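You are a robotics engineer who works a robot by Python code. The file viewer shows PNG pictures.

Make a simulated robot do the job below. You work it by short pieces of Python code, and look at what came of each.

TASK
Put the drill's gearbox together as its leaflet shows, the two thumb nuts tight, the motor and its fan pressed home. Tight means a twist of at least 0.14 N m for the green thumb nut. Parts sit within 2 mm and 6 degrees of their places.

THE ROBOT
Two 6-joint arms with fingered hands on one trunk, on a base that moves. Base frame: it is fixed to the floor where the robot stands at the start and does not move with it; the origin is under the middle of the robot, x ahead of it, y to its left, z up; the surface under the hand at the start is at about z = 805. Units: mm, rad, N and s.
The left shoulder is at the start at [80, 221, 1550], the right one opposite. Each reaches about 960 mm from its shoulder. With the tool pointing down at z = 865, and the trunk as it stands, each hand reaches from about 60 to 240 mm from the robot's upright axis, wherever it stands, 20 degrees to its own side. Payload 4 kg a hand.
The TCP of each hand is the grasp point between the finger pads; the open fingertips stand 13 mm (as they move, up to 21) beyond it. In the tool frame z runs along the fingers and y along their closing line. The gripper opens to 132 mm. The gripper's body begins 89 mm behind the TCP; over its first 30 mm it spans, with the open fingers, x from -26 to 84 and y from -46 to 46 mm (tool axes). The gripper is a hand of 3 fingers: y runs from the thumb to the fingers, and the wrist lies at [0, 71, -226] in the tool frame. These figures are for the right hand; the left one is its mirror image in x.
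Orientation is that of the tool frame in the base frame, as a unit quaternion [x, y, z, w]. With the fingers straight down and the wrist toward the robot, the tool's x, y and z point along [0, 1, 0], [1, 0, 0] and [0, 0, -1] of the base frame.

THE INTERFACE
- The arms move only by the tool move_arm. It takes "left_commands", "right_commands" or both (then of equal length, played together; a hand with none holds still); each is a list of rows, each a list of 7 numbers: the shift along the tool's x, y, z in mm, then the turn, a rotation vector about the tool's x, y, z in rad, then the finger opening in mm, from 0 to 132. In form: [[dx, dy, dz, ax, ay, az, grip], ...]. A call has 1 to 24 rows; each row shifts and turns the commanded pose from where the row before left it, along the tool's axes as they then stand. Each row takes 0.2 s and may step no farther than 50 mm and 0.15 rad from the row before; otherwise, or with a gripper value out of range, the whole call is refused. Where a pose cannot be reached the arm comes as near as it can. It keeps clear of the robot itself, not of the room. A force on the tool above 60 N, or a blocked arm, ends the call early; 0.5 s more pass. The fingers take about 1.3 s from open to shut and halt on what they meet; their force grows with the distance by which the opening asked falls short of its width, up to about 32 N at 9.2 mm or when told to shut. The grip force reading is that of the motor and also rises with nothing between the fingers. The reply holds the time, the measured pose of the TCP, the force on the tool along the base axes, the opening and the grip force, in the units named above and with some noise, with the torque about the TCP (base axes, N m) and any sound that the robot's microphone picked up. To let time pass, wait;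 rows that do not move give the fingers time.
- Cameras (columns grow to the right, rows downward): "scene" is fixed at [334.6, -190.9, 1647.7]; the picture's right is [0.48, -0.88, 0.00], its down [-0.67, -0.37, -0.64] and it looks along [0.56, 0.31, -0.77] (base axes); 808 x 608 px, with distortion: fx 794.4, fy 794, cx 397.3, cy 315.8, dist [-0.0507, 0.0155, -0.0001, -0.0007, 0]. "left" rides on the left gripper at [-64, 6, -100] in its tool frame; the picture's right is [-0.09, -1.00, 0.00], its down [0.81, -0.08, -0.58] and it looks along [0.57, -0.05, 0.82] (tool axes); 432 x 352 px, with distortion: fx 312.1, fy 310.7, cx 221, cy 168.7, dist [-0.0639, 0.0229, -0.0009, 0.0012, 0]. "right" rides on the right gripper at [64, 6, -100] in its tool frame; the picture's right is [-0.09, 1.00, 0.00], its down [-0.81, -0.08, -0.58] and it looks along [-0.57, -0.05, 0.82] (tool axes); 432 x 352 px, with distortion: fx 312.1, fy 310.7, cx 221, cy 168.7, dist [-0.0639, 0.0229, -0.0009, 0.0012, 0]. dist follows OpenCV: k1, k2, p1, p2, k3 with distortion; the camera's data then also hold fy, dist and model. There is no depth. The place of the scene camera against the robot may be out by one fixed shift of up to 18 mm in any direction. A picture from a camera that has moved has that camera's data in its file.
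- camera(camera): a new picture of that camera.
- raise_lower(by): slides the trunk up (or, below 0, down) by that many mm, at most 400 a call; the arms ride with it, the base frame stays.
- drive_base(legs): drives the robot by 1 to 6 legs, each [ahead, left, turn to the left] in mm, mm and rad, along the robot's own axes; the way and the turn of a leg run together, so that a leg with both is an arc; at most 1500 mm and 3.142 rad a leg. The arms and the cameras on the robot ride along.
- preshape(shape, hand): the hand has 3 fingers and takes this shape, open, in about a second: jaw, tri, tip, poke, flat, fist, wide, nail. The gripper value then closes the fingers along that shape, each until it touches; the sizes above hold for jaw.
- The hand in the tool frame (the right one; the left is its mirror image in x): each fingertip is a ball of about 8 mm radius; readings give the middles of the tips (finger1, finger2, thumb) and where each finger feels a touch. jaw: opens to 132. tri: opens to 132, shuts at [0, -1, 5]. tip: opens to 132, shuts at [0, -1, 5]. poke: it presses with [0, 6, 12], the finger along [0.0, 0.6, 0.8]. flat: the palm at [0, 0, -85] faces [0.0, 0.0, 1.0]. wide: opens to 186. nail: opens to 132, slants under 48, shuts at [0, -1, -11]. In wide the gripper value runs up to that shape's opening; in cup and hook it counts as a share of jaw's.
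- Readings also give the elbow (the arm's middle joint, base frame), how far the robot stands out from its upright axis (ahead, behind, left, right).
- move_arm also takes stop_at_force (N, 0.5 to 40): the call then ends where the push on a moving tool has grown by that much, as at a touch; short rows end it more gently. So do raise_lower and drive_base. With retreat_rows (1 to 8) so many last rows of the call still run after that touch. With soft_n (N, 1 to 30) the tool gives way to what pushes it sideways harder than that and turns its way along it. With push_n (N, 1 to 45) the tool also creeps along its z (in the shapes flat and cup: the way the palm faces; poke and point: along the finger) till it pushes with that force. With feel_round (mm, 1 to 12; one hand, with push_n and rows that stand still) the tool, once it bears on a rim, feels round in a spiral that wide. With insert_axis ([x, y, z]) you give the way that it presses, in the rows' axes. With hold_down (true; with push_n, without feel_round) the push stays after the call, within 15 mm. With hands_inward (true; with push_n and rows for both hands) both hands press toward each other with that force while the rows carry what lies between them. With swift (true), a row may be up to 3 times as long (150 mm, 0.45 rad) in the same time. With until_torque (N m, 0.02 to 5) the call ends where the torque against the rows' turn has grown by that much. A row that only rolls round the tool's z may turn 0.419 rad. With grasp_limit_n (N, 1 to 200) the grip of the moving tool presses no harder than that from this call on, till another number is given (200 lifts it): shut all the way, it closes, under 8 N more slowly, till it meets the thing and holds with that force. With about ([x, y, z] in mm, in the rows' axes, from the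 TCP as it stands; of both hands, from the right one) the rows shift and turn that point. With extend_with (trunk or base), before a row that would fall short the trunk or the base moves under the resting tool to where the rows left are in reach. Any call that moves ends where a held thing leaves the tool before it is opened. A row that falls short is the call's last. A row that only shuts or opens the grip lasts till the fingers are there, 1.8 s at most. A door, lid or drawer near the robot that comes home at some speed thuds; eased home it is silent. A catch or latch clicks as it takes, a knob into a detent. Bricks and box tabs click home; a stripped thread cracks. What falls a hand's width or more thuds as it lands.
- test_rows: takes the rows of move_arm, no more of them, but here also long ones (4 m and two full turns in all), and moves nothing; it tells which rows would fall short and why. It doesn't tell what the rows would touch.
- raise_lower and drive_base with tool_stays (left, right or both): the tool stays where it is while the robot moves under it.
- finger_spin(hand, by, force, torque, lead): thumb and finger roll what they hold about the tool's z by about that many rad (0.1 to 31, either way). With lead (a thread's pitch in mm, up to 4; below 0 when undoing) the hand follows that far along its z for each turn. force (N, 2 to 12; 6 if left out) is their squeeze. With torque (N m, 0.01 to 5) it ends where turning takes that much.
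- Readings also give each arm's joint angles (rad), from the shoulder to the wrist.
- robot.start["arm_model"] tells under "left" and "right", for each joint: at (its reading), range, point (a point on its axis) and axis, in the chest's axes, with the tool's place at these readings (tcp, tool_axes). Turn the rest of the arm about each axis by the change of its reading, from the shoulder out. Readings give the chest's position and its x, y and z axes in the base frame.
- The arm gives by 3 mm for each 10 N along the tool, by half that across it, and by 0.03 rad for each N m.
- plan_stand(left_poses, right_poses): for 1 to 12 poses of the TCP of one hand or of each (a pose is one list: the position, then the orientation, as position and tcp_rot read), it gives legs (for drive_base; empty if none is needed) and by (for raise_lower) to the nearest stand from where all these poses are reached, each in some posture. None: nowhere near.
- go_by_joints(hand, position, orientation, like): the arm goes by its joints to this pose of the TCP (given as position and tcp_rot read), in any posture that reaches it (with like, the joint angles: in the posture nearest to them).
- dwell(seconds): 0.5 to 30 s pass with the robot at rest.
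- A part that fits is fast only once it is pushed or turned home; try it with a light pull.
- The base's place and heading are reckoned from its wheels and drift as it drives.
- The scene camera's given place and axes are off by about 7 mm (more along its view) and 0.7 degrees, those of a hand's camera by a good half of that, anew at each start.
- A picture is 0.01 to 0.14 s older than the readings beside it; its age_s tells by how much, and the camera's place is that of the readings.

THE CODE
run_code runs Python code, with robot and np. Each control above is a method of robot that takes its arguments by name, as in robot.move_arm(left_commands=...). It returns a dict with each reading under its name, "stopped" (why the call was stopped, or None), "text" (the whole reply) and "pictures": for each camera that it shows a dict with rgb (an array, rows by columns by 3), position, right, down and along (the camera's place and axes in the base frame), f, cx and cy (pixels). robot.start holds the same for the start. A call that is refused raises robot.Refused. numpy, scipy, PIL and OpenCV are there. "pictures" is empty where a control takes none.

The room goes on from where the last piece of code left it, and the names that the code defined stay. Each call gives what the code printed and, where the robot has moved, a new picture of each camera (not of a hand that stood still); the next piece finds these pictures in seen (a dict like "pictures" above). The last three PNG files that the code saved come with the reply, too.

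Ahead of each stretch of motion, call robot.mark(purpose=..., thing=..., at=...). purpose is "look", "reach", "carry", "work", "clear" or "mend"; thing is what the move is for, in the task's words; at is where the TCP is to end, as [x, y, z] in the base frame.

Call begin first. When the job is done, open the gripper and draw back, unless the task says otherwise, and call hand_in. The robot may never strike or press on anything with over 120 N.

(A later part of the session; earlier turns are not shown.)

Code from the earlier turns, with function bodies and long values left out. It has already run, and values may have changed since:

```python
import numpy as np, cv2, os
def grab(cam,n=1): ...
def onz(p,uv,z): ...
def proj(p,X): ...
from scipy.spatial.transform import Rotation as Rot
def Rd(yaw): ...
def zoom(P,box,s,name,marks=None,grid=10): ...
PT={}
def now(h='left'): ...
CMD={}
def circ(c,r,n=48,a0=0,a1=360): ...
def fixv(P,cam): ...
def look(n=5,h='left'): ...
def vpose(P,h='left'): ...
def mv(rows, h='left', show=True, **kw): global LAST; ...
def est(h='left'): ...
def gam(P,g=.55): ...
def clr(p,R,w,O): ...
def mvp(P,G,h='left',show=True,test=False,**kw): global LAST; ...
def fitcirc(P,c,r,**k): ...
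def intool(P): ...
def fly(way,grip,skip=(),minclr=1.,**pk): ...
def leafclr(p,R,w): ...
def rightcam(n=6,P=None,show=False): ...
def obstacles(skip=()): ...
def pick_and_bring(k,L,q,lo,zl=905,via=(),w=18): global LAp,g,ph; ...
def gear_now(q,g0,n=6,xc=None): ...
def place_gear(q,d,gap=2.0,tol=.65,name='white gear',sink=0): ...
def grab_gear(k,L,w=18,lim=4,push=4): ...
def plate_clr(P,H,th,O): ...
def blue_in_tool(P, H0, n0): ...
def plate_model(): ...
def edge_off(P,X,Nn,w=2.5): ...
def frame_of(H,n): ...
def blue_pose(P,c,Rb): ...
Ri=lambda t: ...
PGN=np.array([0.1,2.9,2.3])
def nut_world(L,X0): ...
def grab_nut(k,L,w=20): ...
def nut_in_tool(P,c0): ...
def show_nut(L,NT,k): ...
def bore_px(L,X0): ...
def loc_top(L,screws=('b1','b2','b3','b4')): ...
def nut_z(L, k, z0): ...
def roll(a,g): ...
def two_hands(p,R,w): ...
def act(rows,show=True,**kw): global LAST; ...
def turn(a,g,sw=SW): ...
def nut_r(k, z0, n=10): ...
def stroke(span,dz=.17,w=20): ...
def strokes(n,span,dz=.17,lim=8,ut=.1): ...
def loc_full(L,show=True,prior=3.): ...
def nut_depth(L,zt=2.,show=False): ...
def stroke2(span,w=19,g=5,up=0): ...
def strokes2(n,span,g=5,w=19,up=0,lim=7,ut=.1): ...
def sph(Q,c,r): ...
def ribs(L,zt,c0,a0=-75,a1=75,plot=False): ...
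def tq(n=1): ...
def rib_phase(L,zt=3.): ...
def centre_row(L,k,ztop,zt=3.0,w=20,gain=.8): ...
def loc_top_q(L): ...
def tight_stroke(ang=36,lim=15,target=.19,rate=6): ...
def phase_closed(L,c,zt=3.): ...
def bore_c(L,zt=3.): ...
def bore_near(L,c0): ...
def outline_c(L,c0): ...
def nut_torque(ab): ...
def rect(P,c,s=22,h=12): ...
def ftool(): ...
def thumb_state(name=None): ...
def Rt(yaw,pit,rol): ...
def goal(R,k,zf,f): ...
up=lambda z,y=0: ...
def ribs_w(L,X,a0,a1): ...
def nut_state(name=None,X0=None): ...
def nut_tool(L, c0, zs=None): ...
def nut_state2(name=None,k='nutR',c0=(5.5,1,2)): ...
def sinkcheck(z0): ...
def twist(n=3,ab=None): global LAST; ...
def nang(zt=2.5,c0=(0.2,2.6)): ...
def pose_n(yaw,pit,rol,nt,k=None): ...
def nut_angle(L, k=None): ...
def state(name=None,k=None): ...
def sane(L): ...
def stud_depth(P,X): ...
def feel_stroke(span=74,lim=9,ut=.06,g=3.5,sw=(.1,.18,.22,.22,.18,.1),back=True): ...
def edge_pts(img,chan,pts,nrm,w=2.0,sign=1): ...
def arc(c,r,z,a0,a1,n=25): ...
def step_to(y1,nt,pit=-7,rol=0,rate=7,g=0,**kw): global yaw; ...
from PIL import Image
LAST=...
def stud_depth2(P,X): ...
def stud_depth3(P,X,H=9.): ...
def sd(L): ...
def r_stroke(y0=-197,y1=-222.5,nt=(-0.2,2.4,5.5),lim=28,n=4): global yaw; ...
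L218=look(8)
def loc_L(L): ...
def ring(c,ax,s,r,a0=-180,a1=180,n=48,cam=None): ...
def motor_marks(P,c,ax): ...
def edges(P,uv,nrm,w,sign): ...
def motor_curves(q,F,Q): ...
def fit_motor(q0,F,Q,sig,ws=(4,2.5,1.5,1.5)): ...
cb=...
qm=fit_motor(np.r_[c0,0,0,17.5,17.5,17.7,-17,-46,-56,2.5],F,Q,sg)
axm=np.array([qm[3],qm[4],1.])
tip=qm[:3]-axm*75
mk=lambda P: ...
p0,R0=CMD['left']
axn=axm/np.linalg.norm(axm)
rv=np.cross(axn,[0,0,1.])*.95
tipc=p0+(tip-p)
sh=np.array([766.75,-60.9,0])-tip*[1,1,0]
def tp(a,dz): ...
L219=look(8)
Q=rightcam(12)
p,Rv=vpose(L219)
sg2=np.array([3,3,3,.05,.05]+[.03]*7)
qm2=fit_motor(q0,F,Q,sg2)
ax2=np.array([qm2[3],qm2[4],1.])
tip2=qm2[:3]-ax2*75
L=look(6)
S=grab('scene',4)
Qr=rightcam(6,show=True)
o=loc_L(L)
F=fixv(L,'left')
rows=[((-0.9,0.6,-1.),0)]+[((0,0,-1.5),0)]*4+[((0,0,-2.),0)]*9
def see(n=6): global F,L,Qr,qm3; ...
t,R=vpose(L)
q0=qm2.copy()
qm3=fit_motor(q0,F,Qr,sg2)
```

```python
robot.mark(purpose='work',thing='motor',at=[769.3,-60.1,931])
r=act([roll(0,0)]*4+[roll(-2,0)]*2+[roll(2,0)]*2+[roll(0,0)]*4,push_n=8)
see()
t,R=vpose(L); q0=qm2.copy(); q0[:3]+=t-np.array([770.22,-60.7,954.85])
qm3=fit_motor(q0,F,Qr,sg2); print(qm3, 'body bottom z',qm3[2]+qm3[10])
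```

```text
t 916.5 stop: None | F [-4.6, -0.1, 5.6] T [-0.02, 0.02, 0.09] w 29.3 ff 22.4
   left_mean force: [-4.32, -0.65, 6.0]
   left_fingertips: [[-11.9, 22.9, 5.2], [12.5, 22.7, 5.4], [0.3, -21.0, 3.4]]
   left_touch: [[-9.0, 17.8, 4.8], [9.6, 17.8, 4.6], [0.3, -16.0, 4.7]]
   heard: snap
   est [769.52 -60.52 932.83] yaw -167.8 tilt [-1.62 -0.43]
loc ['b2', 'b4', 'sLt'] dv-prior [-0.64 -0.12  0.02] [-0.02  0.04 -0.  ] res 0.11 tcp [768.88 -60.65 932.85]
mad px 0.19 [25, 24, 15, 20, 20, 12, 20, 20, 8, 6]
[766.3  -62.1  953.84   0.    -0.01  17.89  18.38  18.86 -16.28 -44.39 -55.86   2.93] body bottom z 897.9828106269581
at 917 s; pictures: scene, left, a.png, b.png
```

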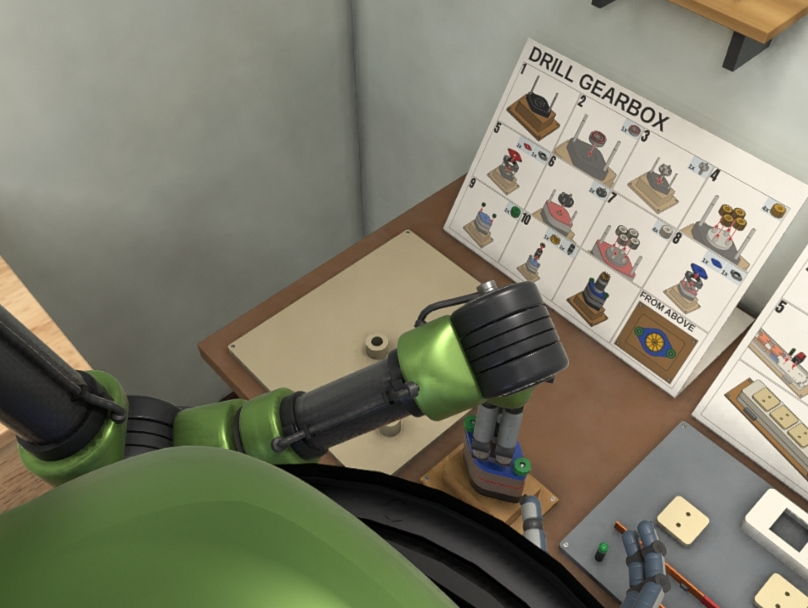

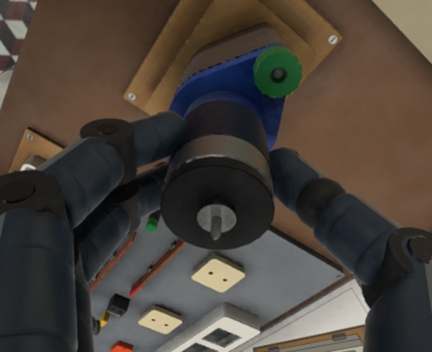

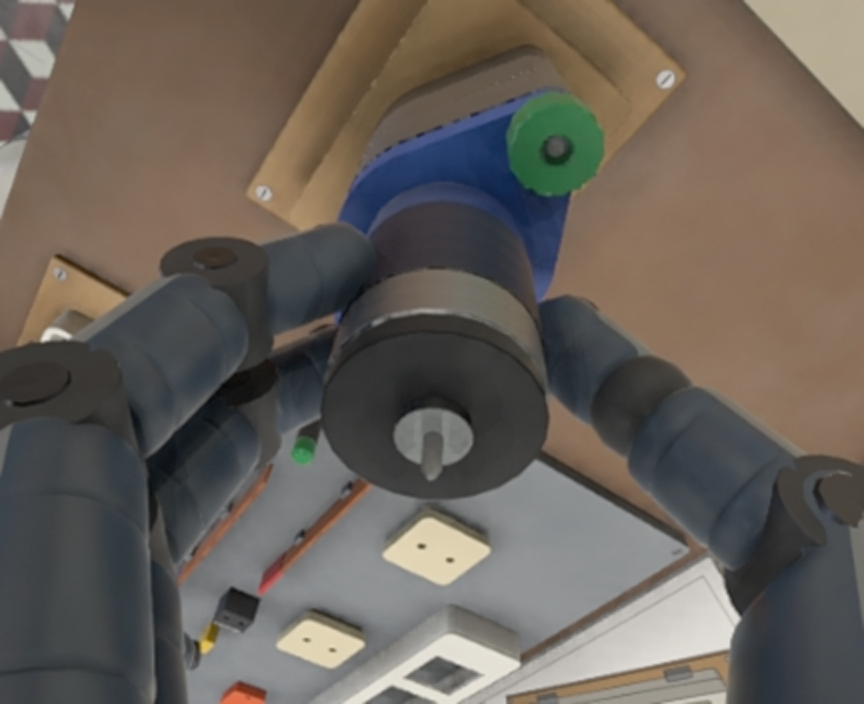

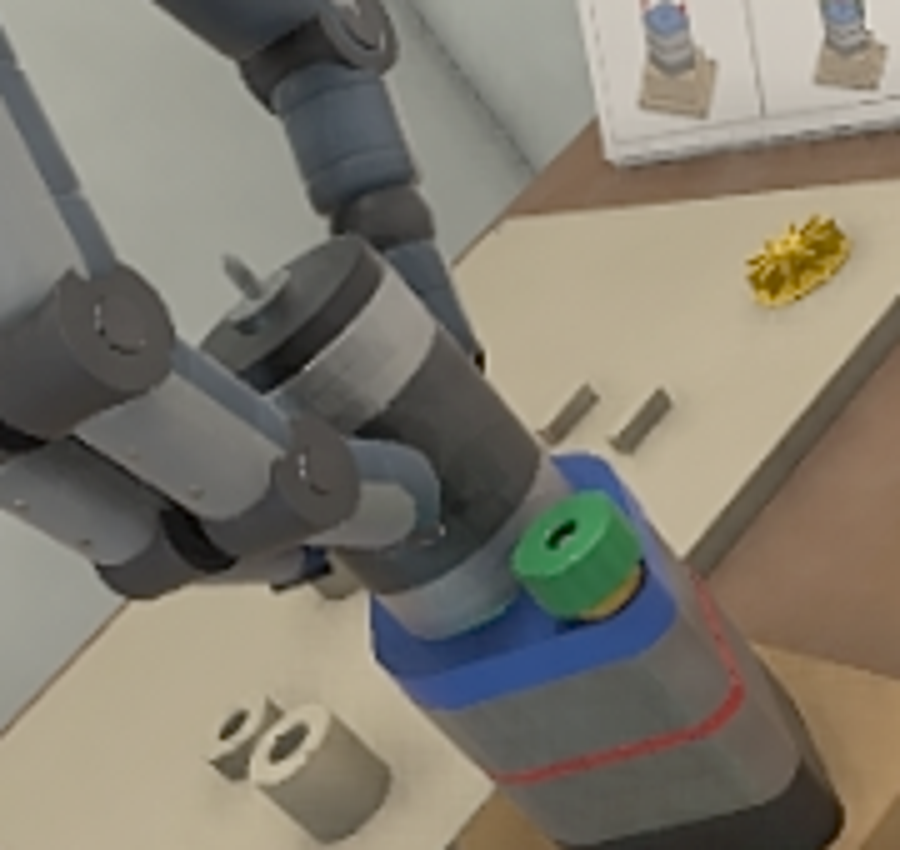

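```python
robot.mark(purpose='work',thing='motor',at=[768.5,-60.8,931])
R=CMD['left'][1]; d=R.T@np.array([-1.0,-0.2,0])
r=act([[d[0],d[1],0,0,0,0,0]]+[roll(0,0)]*8,push_n=20)
see()
t,R=vpose(L); q0=qm3.copy()
qm4=fit_motor(q0,F,Qr,sg2); print(qm4, 'body bottom z',qm4[2]+qm4[10])
```

```text
t 918.7 stop: None | F [0.2, 0.9, 17.3] T [-0.01, 0.06, 0.04] w 30.7 ff 21.9
   left_mean force: [-1.18, -0.21, 16.43]
   left_fingertips: [[-12.0, 23.3, 4.3], [12.5, 22.7, 5.4], [0.3, -21.0, 3.4]]
   left_touch: [[-9.3, 17.9, 3.6], [10.1, 18.3, 5.6], [0.1, -15.3, 3.5]]
   est [769.72 -61.3  932.01] yaw -167.9 tilt [-1.42 -0.8 ]
loc ['b2', 'b4'] dv-prior [-0.79  0.93 -0.51] [0.03 0.02 0.01] res 0.09 tcp [768.93 -60.38 931.5 ]
mad px 0.20 [25, 24, 15, 19, 20, 12, 20, 20, 8, 5]
[766.1  -61.78 953.68  -0.    -0.    17.89  18.38  18.89 -16.3  -44.39 -55.84   2.93] body bottom z 897.8400541532721
at 919 s; pictures: scene, a.png, b.png
```

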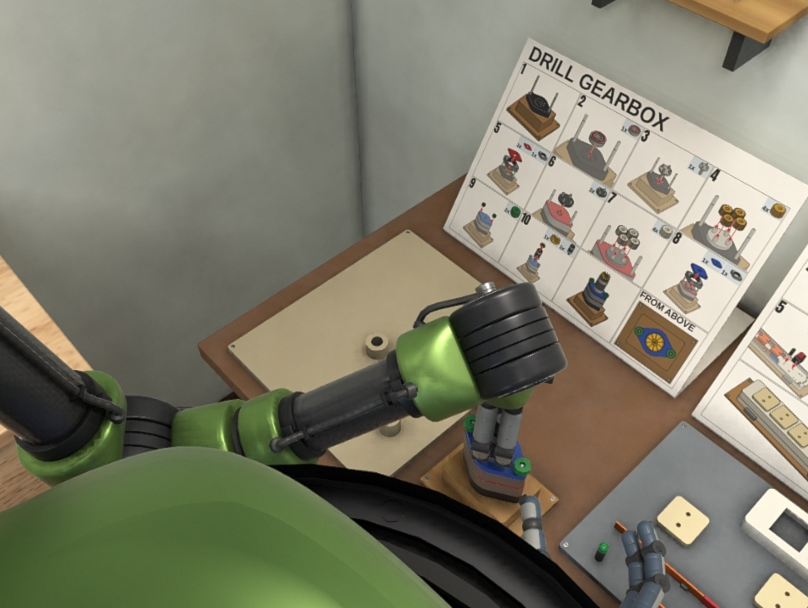

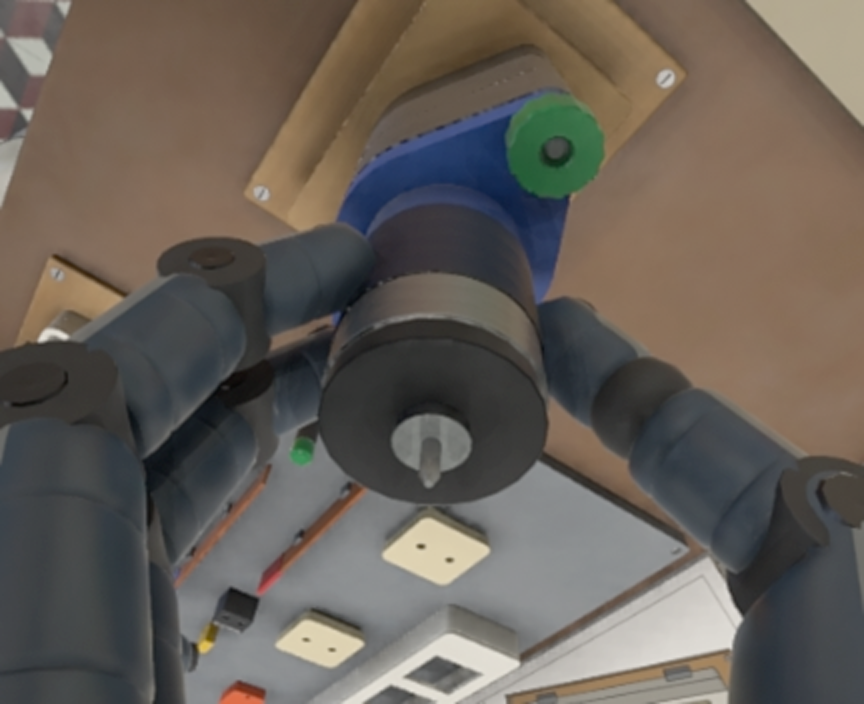

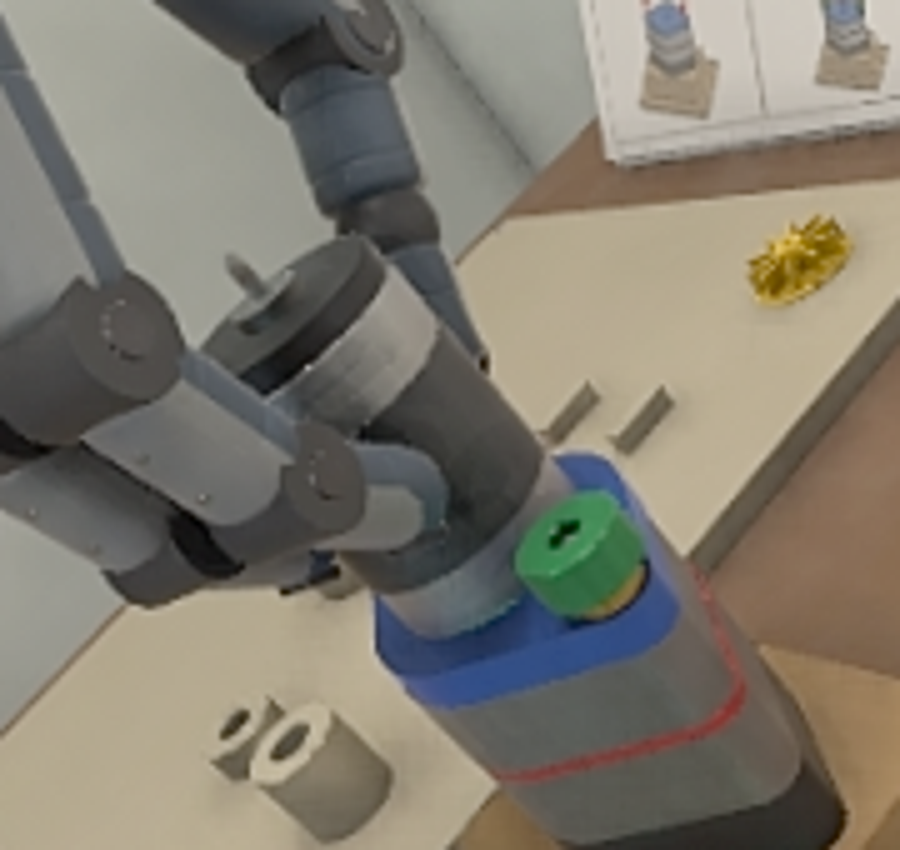

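```python
robot.mark(purpose='work',thing='motor',at=[769,-60.8,933.5])
r=robot.dwell(seconds=0.5); print(r['left_contact_force'])
f0=r['left_contact_force'][2]
dz=max(f0,0)*0.3+1.6
print(dz)
r=mv([((0,0,dz/4),0)]*4+[((0,0,0),0)]*3)
see()
qm5=fit_motor(qm4.copy(),F,Qr,sg2); print(qm5, 'body bottom z',qm5[2]+qm5[10])
```

```text
[1.1, 1.0, 16.5]
6.550000000000001
t 920.7 stop: None | F [2.5, 0.2, 5.1] T [-0.05, 0.12, 0.03] w 30.8 ff 21.6
   left_mean force: [1.54, -0.53, 6.07]
   left_fingertips: [[-11.6, 22.3, 5.5], [12.5, 22.7, 5.4], [0.3, -21.0, 3.4]]
   left_touch: [[-9.5, 18.4, 4.0], [10.5, 19.0, 5.0], [0.3, -15.0, 3.4]]
   est [769.67 -60.49 932.49] moved [-0.01  0.8   0.44] cmd [769.72 -61.3  938.56] yaw -167.67
loc ['b2', 'b4', 'sLt'] dv-prior [-0.7   0.06 -0.08] [-0.02  0.04 -0.02] res 0.14 tcp [768.97 -60.42 932.42]
mad px 0.11 [25, 24, 15, 20, 20, 12, 20, 20, 8, 5]
[766.18 -61.99 953.91  -0.    -0.01  17.91  18.34  18.89 -16.3  -44.43 -55.84   2.95] body bottom z 898.0750775220234
at 921 s; pictures: scene, a.png, b.png
```

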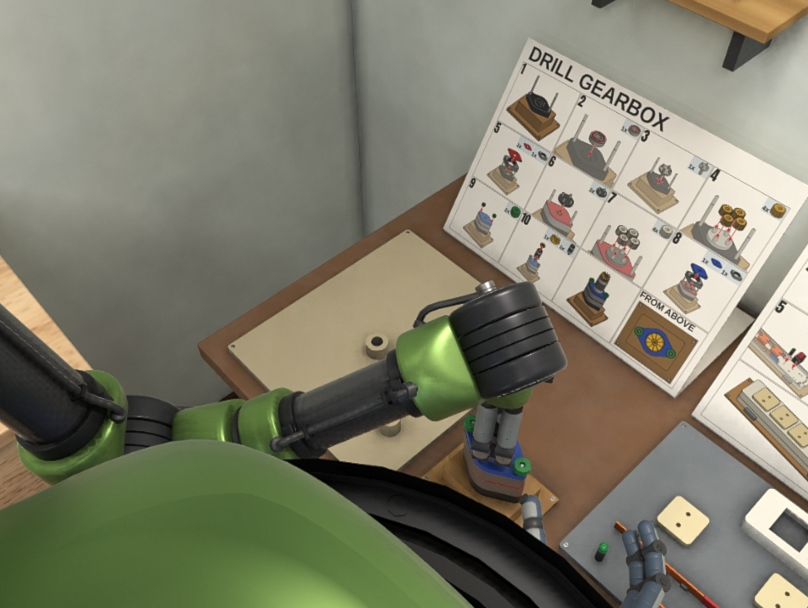

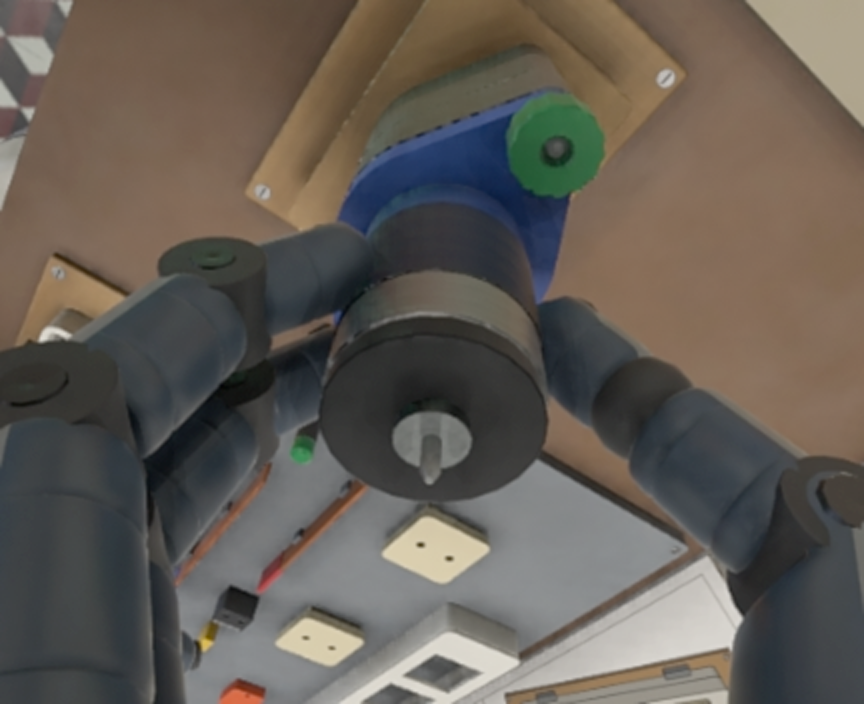

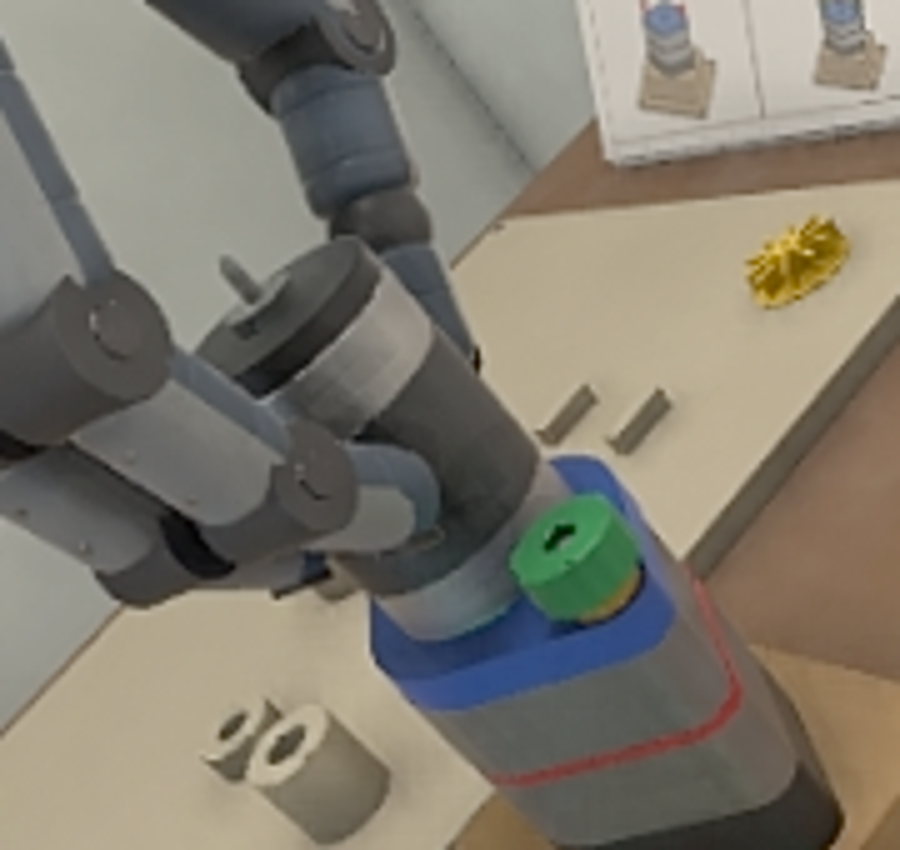

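```python
r=mv([((0,0,1.7),0)]*4+[((0,0,0),0)]*3)
see()
qm6=fit_motor(qm5.copy(),F,Qr,sg2); print(qm6, 'body bottom z',qm6[2]+qm6[10])
```

```text
t 922.2 stop: None | F [2.2, -4.2, -10.5] T [-0.03, 0.05, 0.07] w 30.2 ff 21.7
   left_mean force: [1.33, -3.5, -9.47]
   left_fingertips: [[-11.6, 22.3, 5.5], [12.5, 22.7, 5.4], [0.3, -21.0, 3.4]]
   left_touch: [[-9.3, 18.3, 4.8], [8.4, 18.9, 5.1], [-0.1, -15.5, 2.2]]
   est [770.06 -60.1  933.62] moved [0.39 0.38 1.12] cmd [769.72 -61.3  945.36] yaw -167.71
loc ['b2', 'b4', 'sLt'] dv-prior [-1.08 -0.22 -0.1 ] [-0.01  0.03 -0.02] res 0.08 tcp [768.99 -60.32 933.52]
mad px 0.19 [25, 24, 15, 20, 20, 12, 20, 20, 8, 6]
[766.29 -61.96 953.9    0.    -0.01  17.93  18.32  18.84 -16.3  -44.47 -55.83   2.97] body bottom z 898.0636978425285
at 922 s; pictures: scene, a.png, b.png
```

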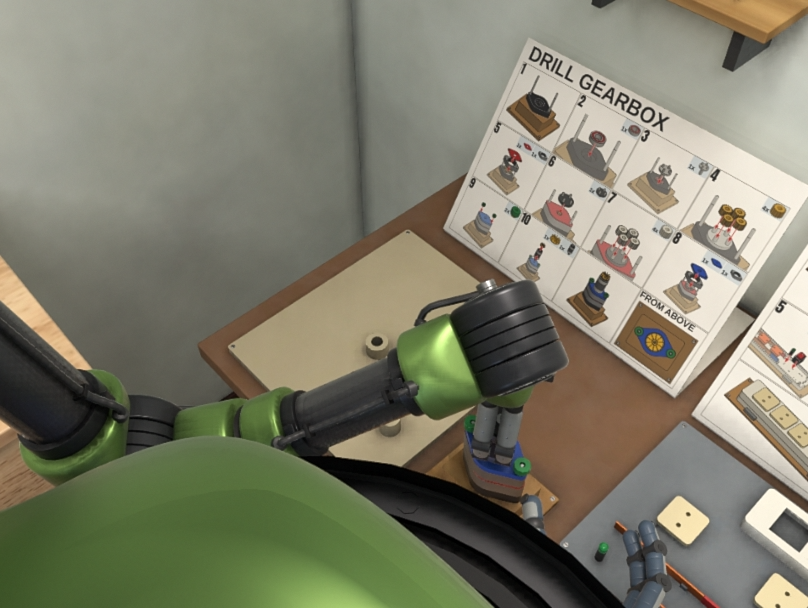

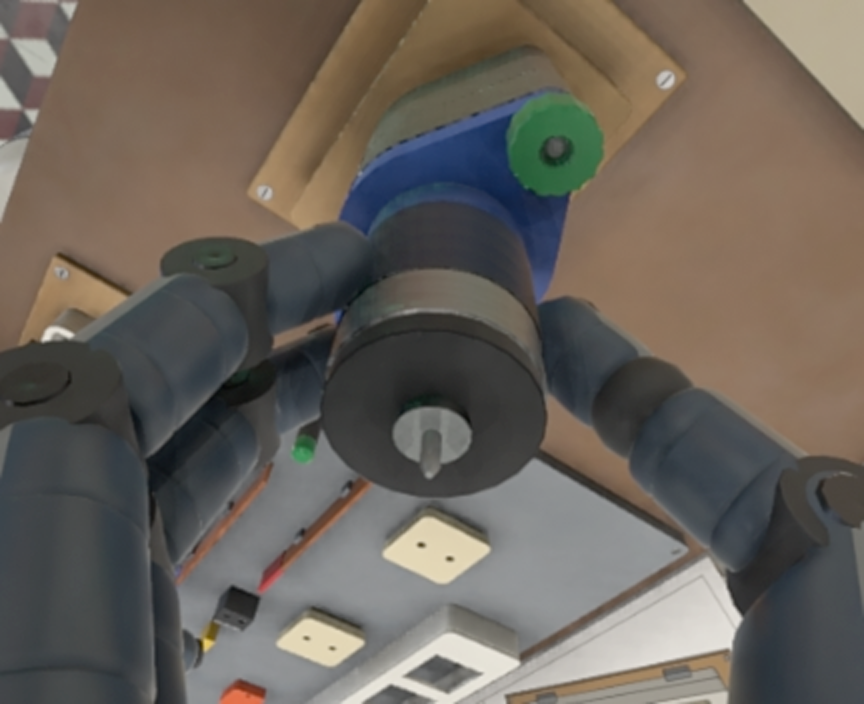

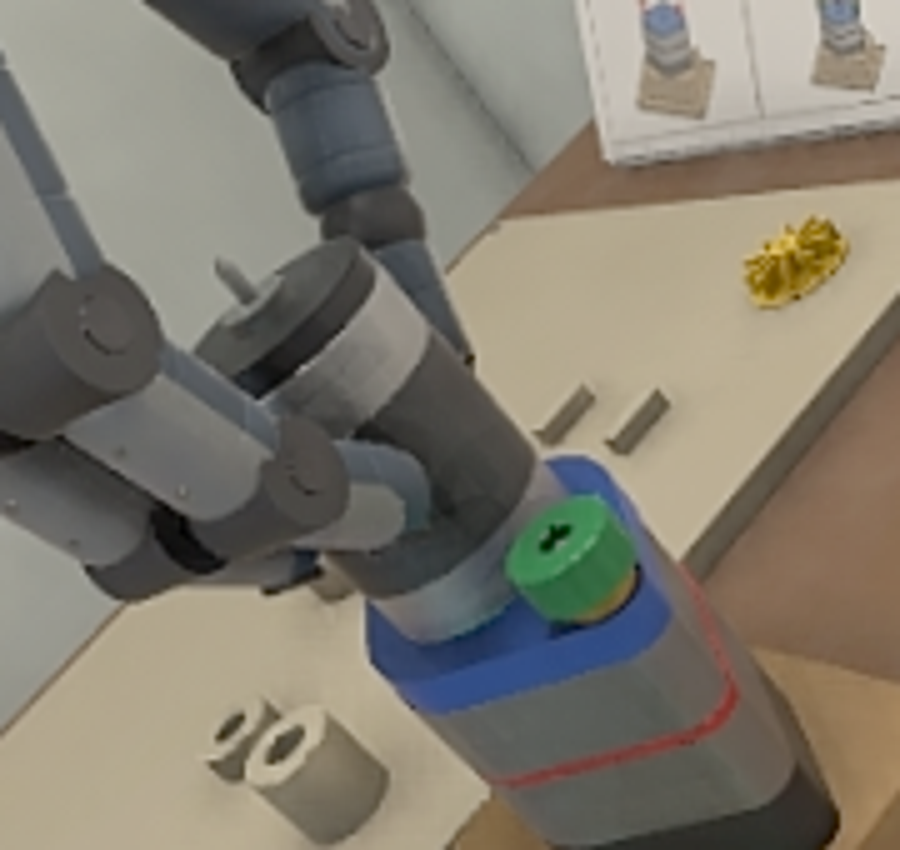

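```python
MC=np.array([766.2,-61.9,953.9])
_obst3=obstacles
def obstacles(skip=()): return _obst3(skip)+([] if 'mot' in skip else [('motorS',MC[:2],19.,954.5),('shaft',MC[:2],2.,966.)])
print(obstacles())
for yw in (-150,-168,-180,-195):
    print(yw,leafclr(PT['fan']+[0,0,4],Rd(yw),44),leafclr(PT['fan']+[0,0,45],Rd(yw),44), clr(PT['fan']+[0,0,4],Rd(yw),44,obstacles(('fan',))))
print(PGN)
Lm=L
S=grab('scene',6); Qr=rightcam(8)
u=proj(Qr,PT['fan']); zoom(gam(Qr,.8),(int(u[0])-18,int(u[1])-16,int(u[0])+18,int(u[1])+16),20,'b.png',grid=0)
```

```text
[('fan', array([983.72,  13.41]), 16, 820.4820503458092), ('stud', array([777.8 , -27.41]), 2.6, np.float64(907.3990455710741)), ('stud', array([754.8 , -95.45]), 2.6, np.float64(907.384919638813)), ('cupS', array([782. ,  79.7]), 13.6, 834.5), ('cupM', array([878.43, 151.21]), 14, 830), ('cupD', array([803.14, 140.88]), 13.6, 821.0), ('motorS', array([766.2, -61.9]), 19.0, 954.5), ('shaft', array([766.2, -61.9]), 2.0, 966.0)]
-150 (55.7, [0.0, -30.0, 4.0]) (76.2, [0.0, -30.0, 4.0]) (99, '')
-168 (50.5, [0.0, -30.0, 4.0]) (70.9, [0.0, -30.0, 4.0]) (99, '')
-180 (47.9, [0.0, -40.0, -14.0]) (68.4, [0.0, -40.0, -14.0]) (99, '')
-195 (46.1, [0.0, -40.0, -14.0]) (66.6, [0.0, -40.0, -14.0]) (99, '')
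[0.1 2.9 2.3]
at 922 s; pictures: b.png
```

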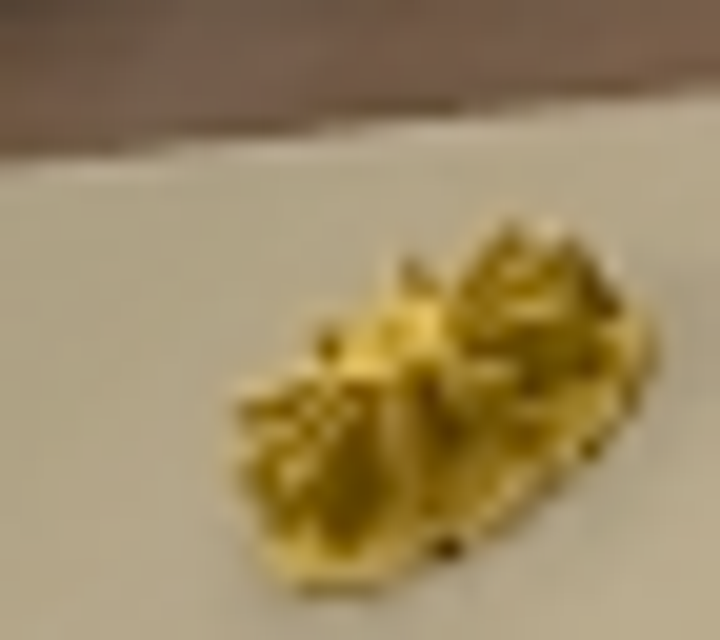

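```python
robot.mark(purpose='clear',thing='motor',at=[769,-60.5,990])
r=mv([((0,0,-2.5),36),((0,0,0),46),((0,0,0),48)],grasp_limit_n=22)
print(LAST.get('left_touch'))
CMD['left']=(est(),now()[1]); p=CMD['left'][0]
robot.mark(purpose='reach',thing='fan',at=[986,14,855])
Rf=Rd(-168); tgt=np.r_[(PT['fan']-Rf@np.array([0,2.,0]))[:2],856.]
fly([(np.r_[p[:2],1003.],Rf),(np.r_[p[:2]+(tgt[:2]-p[:2])*.3,1000.],Rf),(tgt+[-8,-3,45],Rf),(tgt,Rf)],44,rad=22,step=36)
L=look(8); F=fixv(L,'left')
Image.fromarray(cv2.resize(gam(F,.8)['rgb'],None,fx=2.5,fy=2.5,interpolation=cv2.INTER_CUBIC)).save('a.png')
Qr=rightcam(8); zoom(gam(Qr,.7),(90,60,270,230),5,'b.png',grid=0)
```

```text
t 923.7 stop: None | F [-0.4, 0.1, -0.2] T [-0.01, -0.01, 0.05] w 46.3 ff 0.0
   left_mean force: [0.17, 0.07, 0.02]
   left_fingertips: [[-12.3, 31.6, 4.3], [12.6, 31.6, 5.5], [0.6, -33.3, 4.9]]
   est [770.1  -60.66 933.46] moved [ 0.04 -0.56 -0.16] cmd [769.72 -61.3  942.86] yaw -167.80
None
rows 13 min clearance (3.8, 'motorS')
t 926.9 stop: None | F [0.4, -1.0, 0.5] T [0.0, 0.01, 0.03] w 44.4 ff 0.1
   left_fingertips: [[-12.3, 31.6, 4.3], [12.3, 31.6, 5.0], [0.8, -31.6, 4.0]]
tcp [987.04  14.26 857.52] yaw -168.19 tilt [-0.13  0.22] | cmd [985.67  13.83 856.  ] -168.00
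at 927 s; pictures: scene, left, a.png, b.png
```

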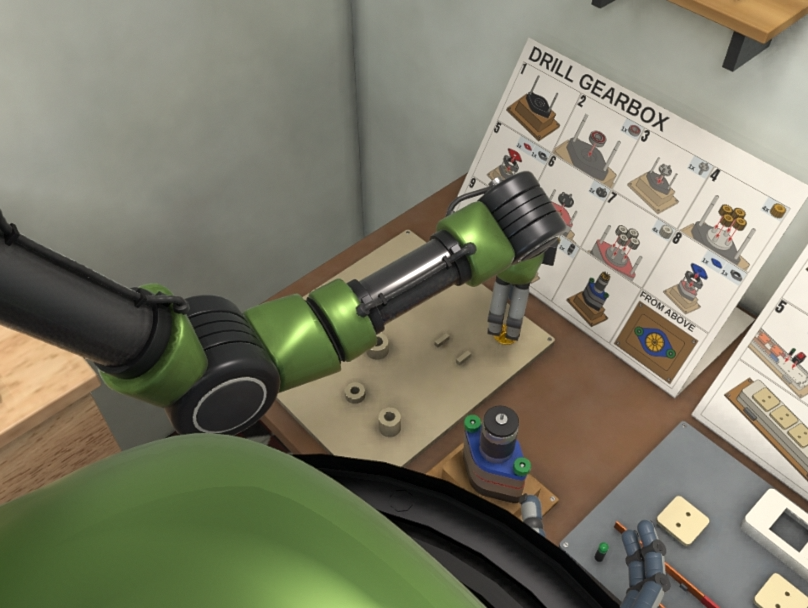

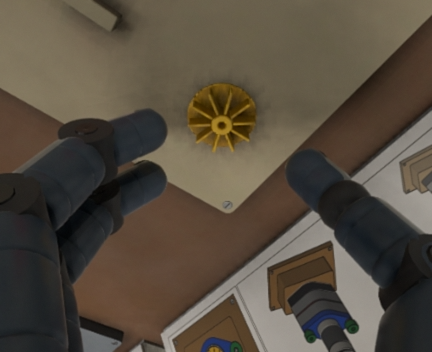

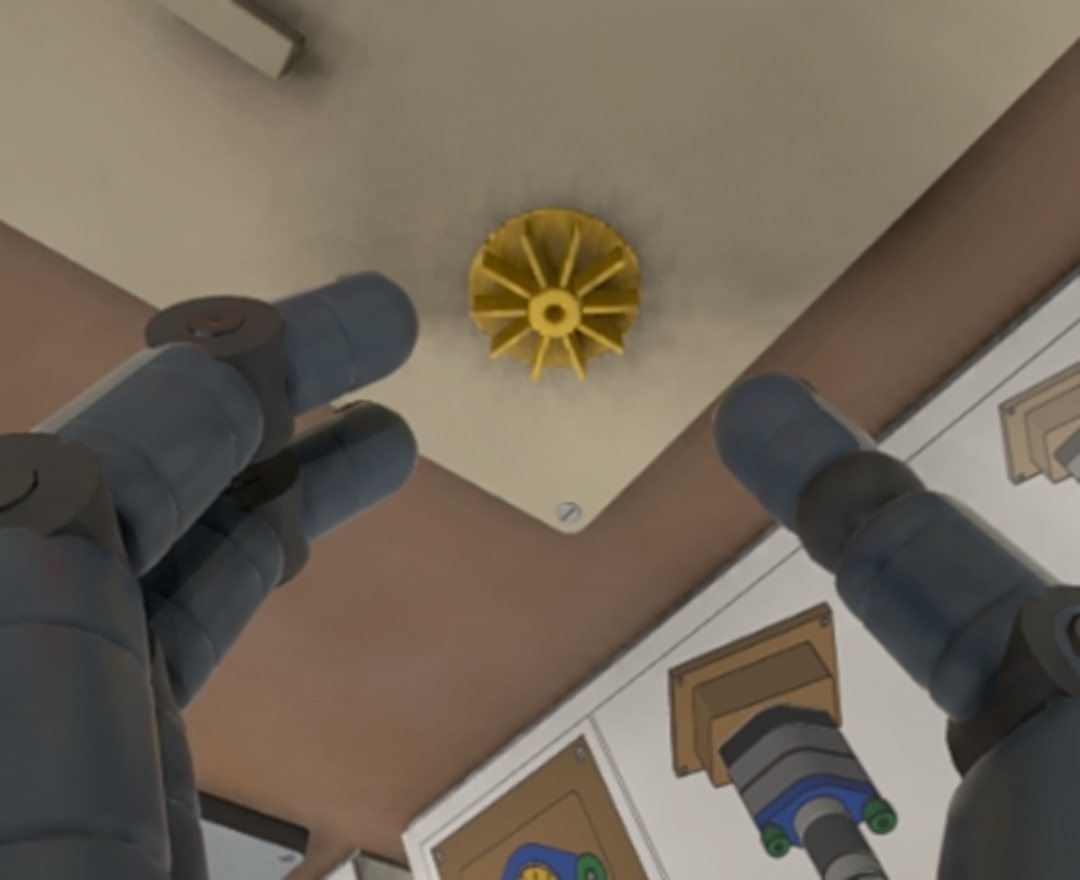

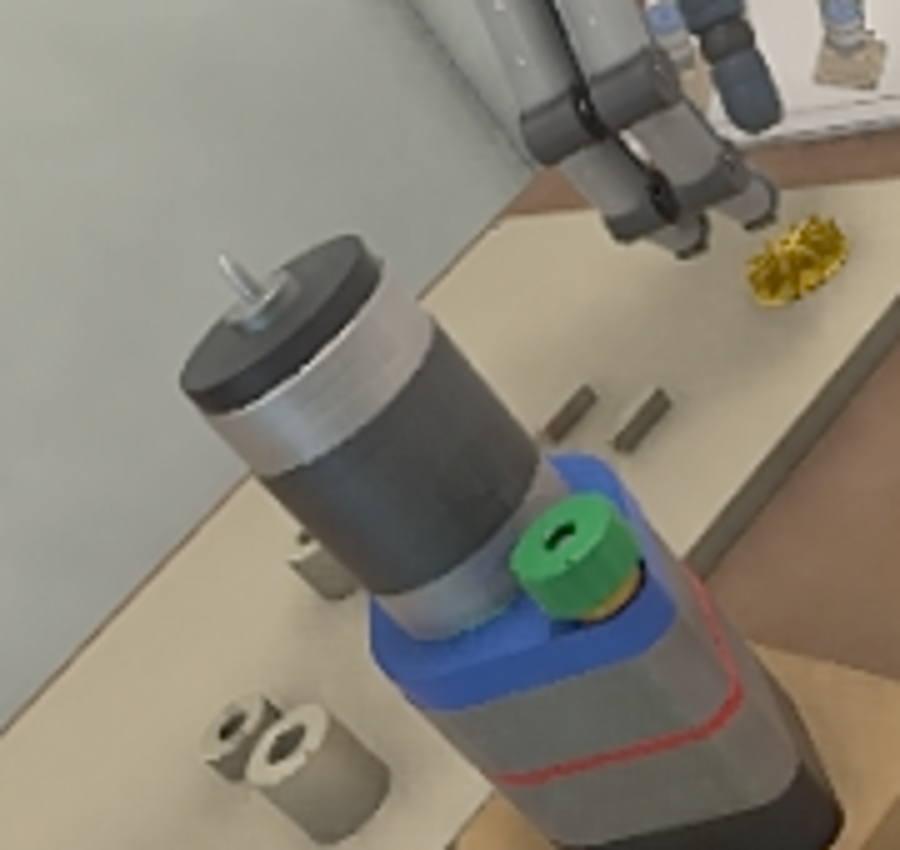

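```python
Lf0=L
G=gam(F,.8)
print('matC pred',proj(G,PT['matC']))
c,r,m,e=fitcirc(G,PT['matC'],2.4,w=5,sign=0,thr=1.5,it=3); print('screw',c,r,m,len(e))
h=onz(G,np.array([221.2,125.]),819.6); print(h)
c1,r1,m1,e1=fitcirc(G,h,1.7,w=2,sign=1,thr=1.5,it=3); print('hole',c1,r1,m1,len(e1))
c2,r2,m2,e2=fitcirc(G,h,4.5,w=2.5,sign=-1,thr=1.5,it=3); print('hub',c2,r2,m2,len(e2))
d0=np.r_[h[:2],810.8]
c3,r3,m3,e3=fitcirc(G,d0,16,w=4,sign=0,thr=1.5,it=3); print('disc',c3,r3,m3,len(e3))
zoom(G,(178,74,266,162),11,'a.png',marks=[proj(G,circ(c1,r1)),proj(G,circ(c2,r2)),proj(G,circ(c3,r3,96))])
zoom(G,(178,74,266,162),11,'b.png')
t,R=vpose(L); print(t, R.T@(c1-t))
```

```text
matC pred [224.41 203.91]
screw [1005.72  -41.01  809.52] 3.272697510465152 0.09860614653450273 48
[985.04  13.23 819.6 ]
hole [985.11  13.19 819.6 ] 1.9249981500623348 0.005228285443430014 48
hub [985.09  13.18 819.6 ] 4.890797627075559 0.09813832089134866 48
disc [985.09  13.47 810.8 ] 16.99724519738992 0.14354934435784727 48
[987.27  13.38 857.16] [-0.1   2.1  37.57]
at 927 s; pictures: a.png, b.png
```

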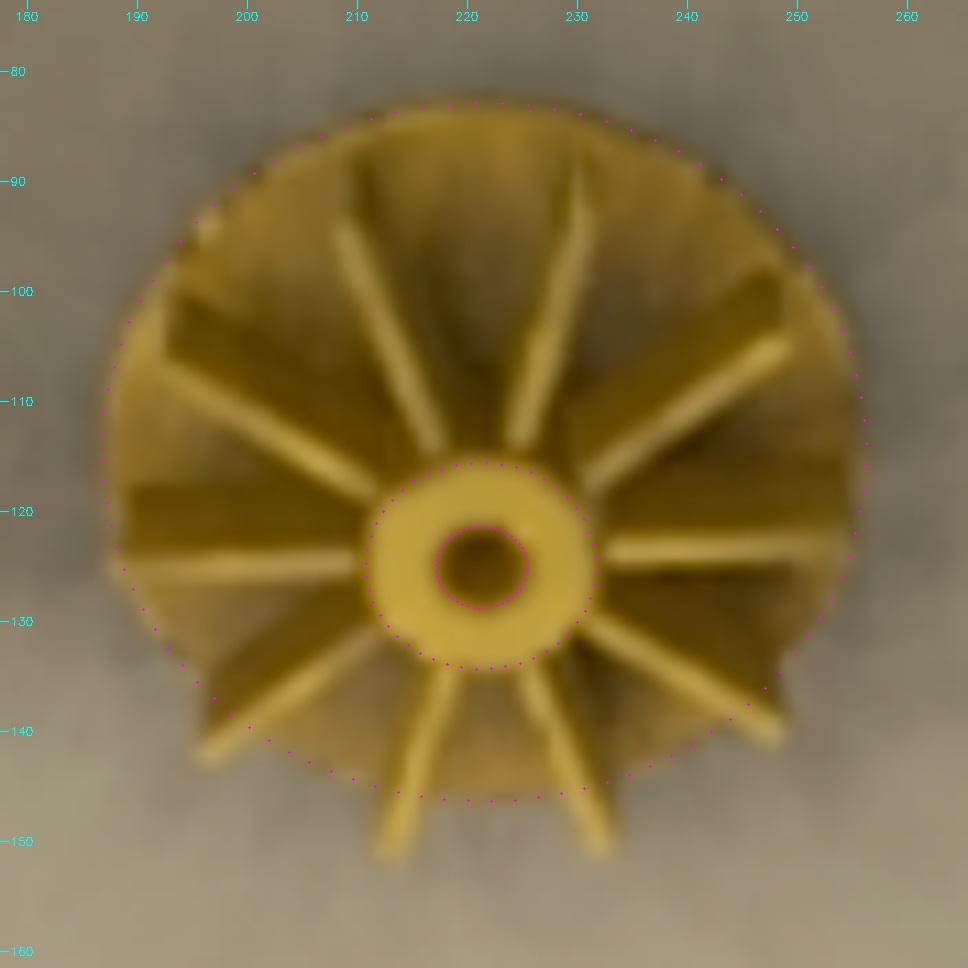

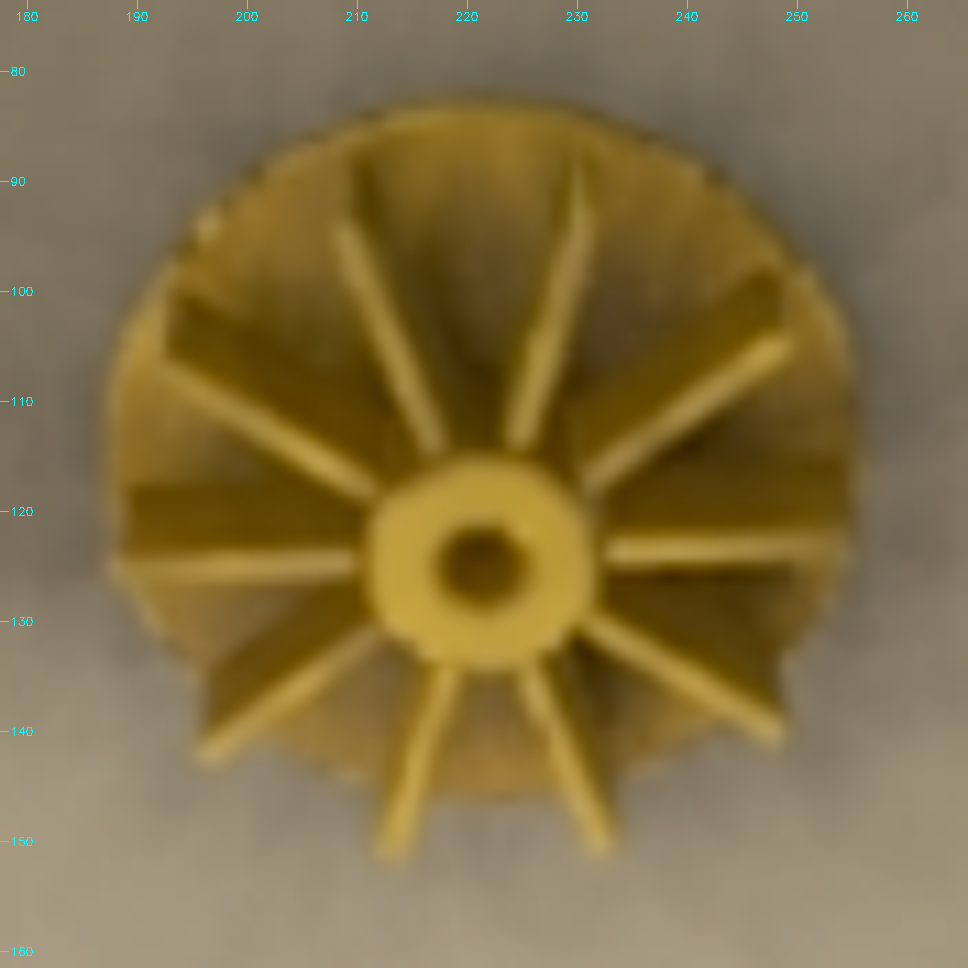

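```python
robot.mark(purpose='reach',thing='fan',at=[987,13.4,824])
w=44; dz=-31.3
mv([((0,0,dz*.25),w),((0,0,dz*.4),w),((0,0,dz*.25),w),((0,0,dz*.1),w)])
assert not LAST['stopped'] and LAST['left_contact_force'][2]<8, LAST['text']
mv([((0,0,-.5),w),((0,0,0),w),((0,0,0),w)],push_n=3)
print('z',est()[2],LAST.get('left_touch')); assert est()[2]<826.5
L=look(6); T=gam(intool(L),.8)
def fan_in_tool(L,z=4.4,c0=(0,2.)):
    T=gam(intool(L),.8); best=None
    for dx in (0,-1.2,1.2,-2.4,2.4):
        for dy in (0,-1.2,1.2,-2.4,2.4):
            c,r,m,e=fitcirc(T,np.array([c0[0]+dx,c0[1]+dy,z]),1.92,w=2.5,sign=1,thr=2,it=3); sc=m+abs(r-1.92)*.3+(48-len(e))*.004
            if best is None or sc<best[0]: best=(sc,c,r,m,len(e))
    return best[1:]
print(fan_in_tool(L))
zoom(T,(140,90,300,230),6,'a.png',grid=0)
```

```text
t 928.2 stop: None | F [0.4, 0.7, 0.1] T [0.02, -0.01, 0.01] w 44.4 ff 0.1
   left_fingertips: [[-12.3, 31.6, 4.3], [12.3, 31.6, 5.0], [0.8, -31.6, 4.0]]
   est [986.09  13.53 826.15] moved [ -1.18   0.15 -31.01] cmd [985.67  13.83 824.7 ] yaw -168.29
t 929.5 stop: None | F [-1.4, 0.8, 3.6] T [0.05, 0.09, 0.0] w 45.5 ff 0.0
   left_mean force: [-0.39, 0.75, 3.82]
   left_fingertips: [[-12.3, 31.6, 4.3], [11.7, 30.4, 5.4], [-0.2, -30.8, 3.6]]
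   left_touch: [[-10.3, 30.6, 13.8], -, [3.1, -32.9, 13.6]]
   est [985.8   14.12 824.1 ] moved [-0.29  0.59 -2.05] cmd [985.8   14.12 824.1 ] yaw -168.31
z 824.0976255664112 [[-10.3, 30.6, 13.8], None, [3.1, -32.9, 13.6]]
(array([0.14, 1.16, 4.4 ]), np.float64(1.8944188882682196), 0.044157698216787944, 48)
at 929 s; pictures: scene, left, a.png
```

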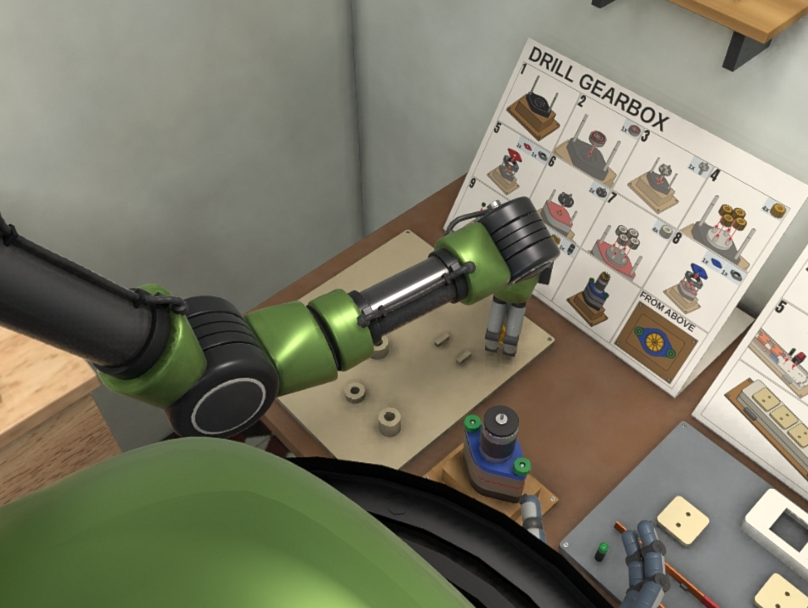

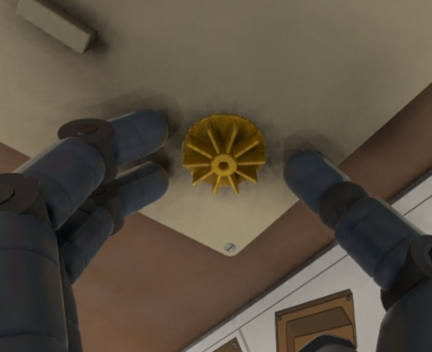

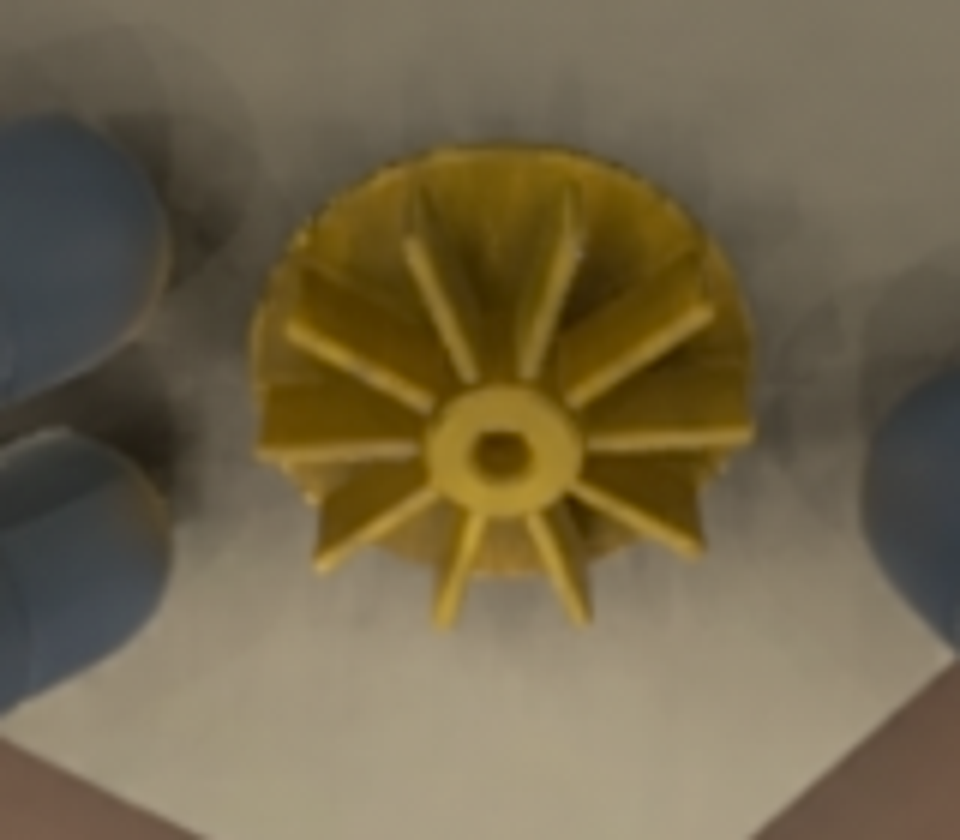

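```python
mv([((0,0,0),0),((0,0,0),0)],push_n=3,grasp_limit_n=5)
L=look(6); T=gam(intool(L),.8); print(fan_in_tool(L))
zoom(T,(140,90,300,230),6,'a.png',grid=0)
Qr=rightcam(8); u=proj(Qr,PT['fan']); zoom(gam(Qr,.8),(int(u[0])-30,int(u[1])-26,int(u[0])+26,int(u[1])+20),14,'b.png',grid=0)
```

```text
t 930.5 stop: None | F [1.6, 0.1, 4.1] T [0.05, -0.08, 0.01] w 24.2 ff 2.4
   left_mean force: [0.69, 0.13, 3.66]
   left_fingertips: [[-11.7, 21.0, 5.1], [12.5, 20.3, 5.3], [0.2, -22.6, 4.6]]
   left_touch: [[-7.5, 14.6, 5.3], [9.8, 14.9, 8.1], [0.0, -20.7, 11.4]]
   est [986.93  13.67 824.8 ] moved [ 1.12 -0.45  0.7 ] cmd [986.93  13.67 824.8 ] yaw -168.35
(array([0.1, 1.2, 4.4]), np.float64(1.9007853275854667), 0.04085569613799511, 48)
at 931 s; pictures: scene, left, a.png, b.png
```

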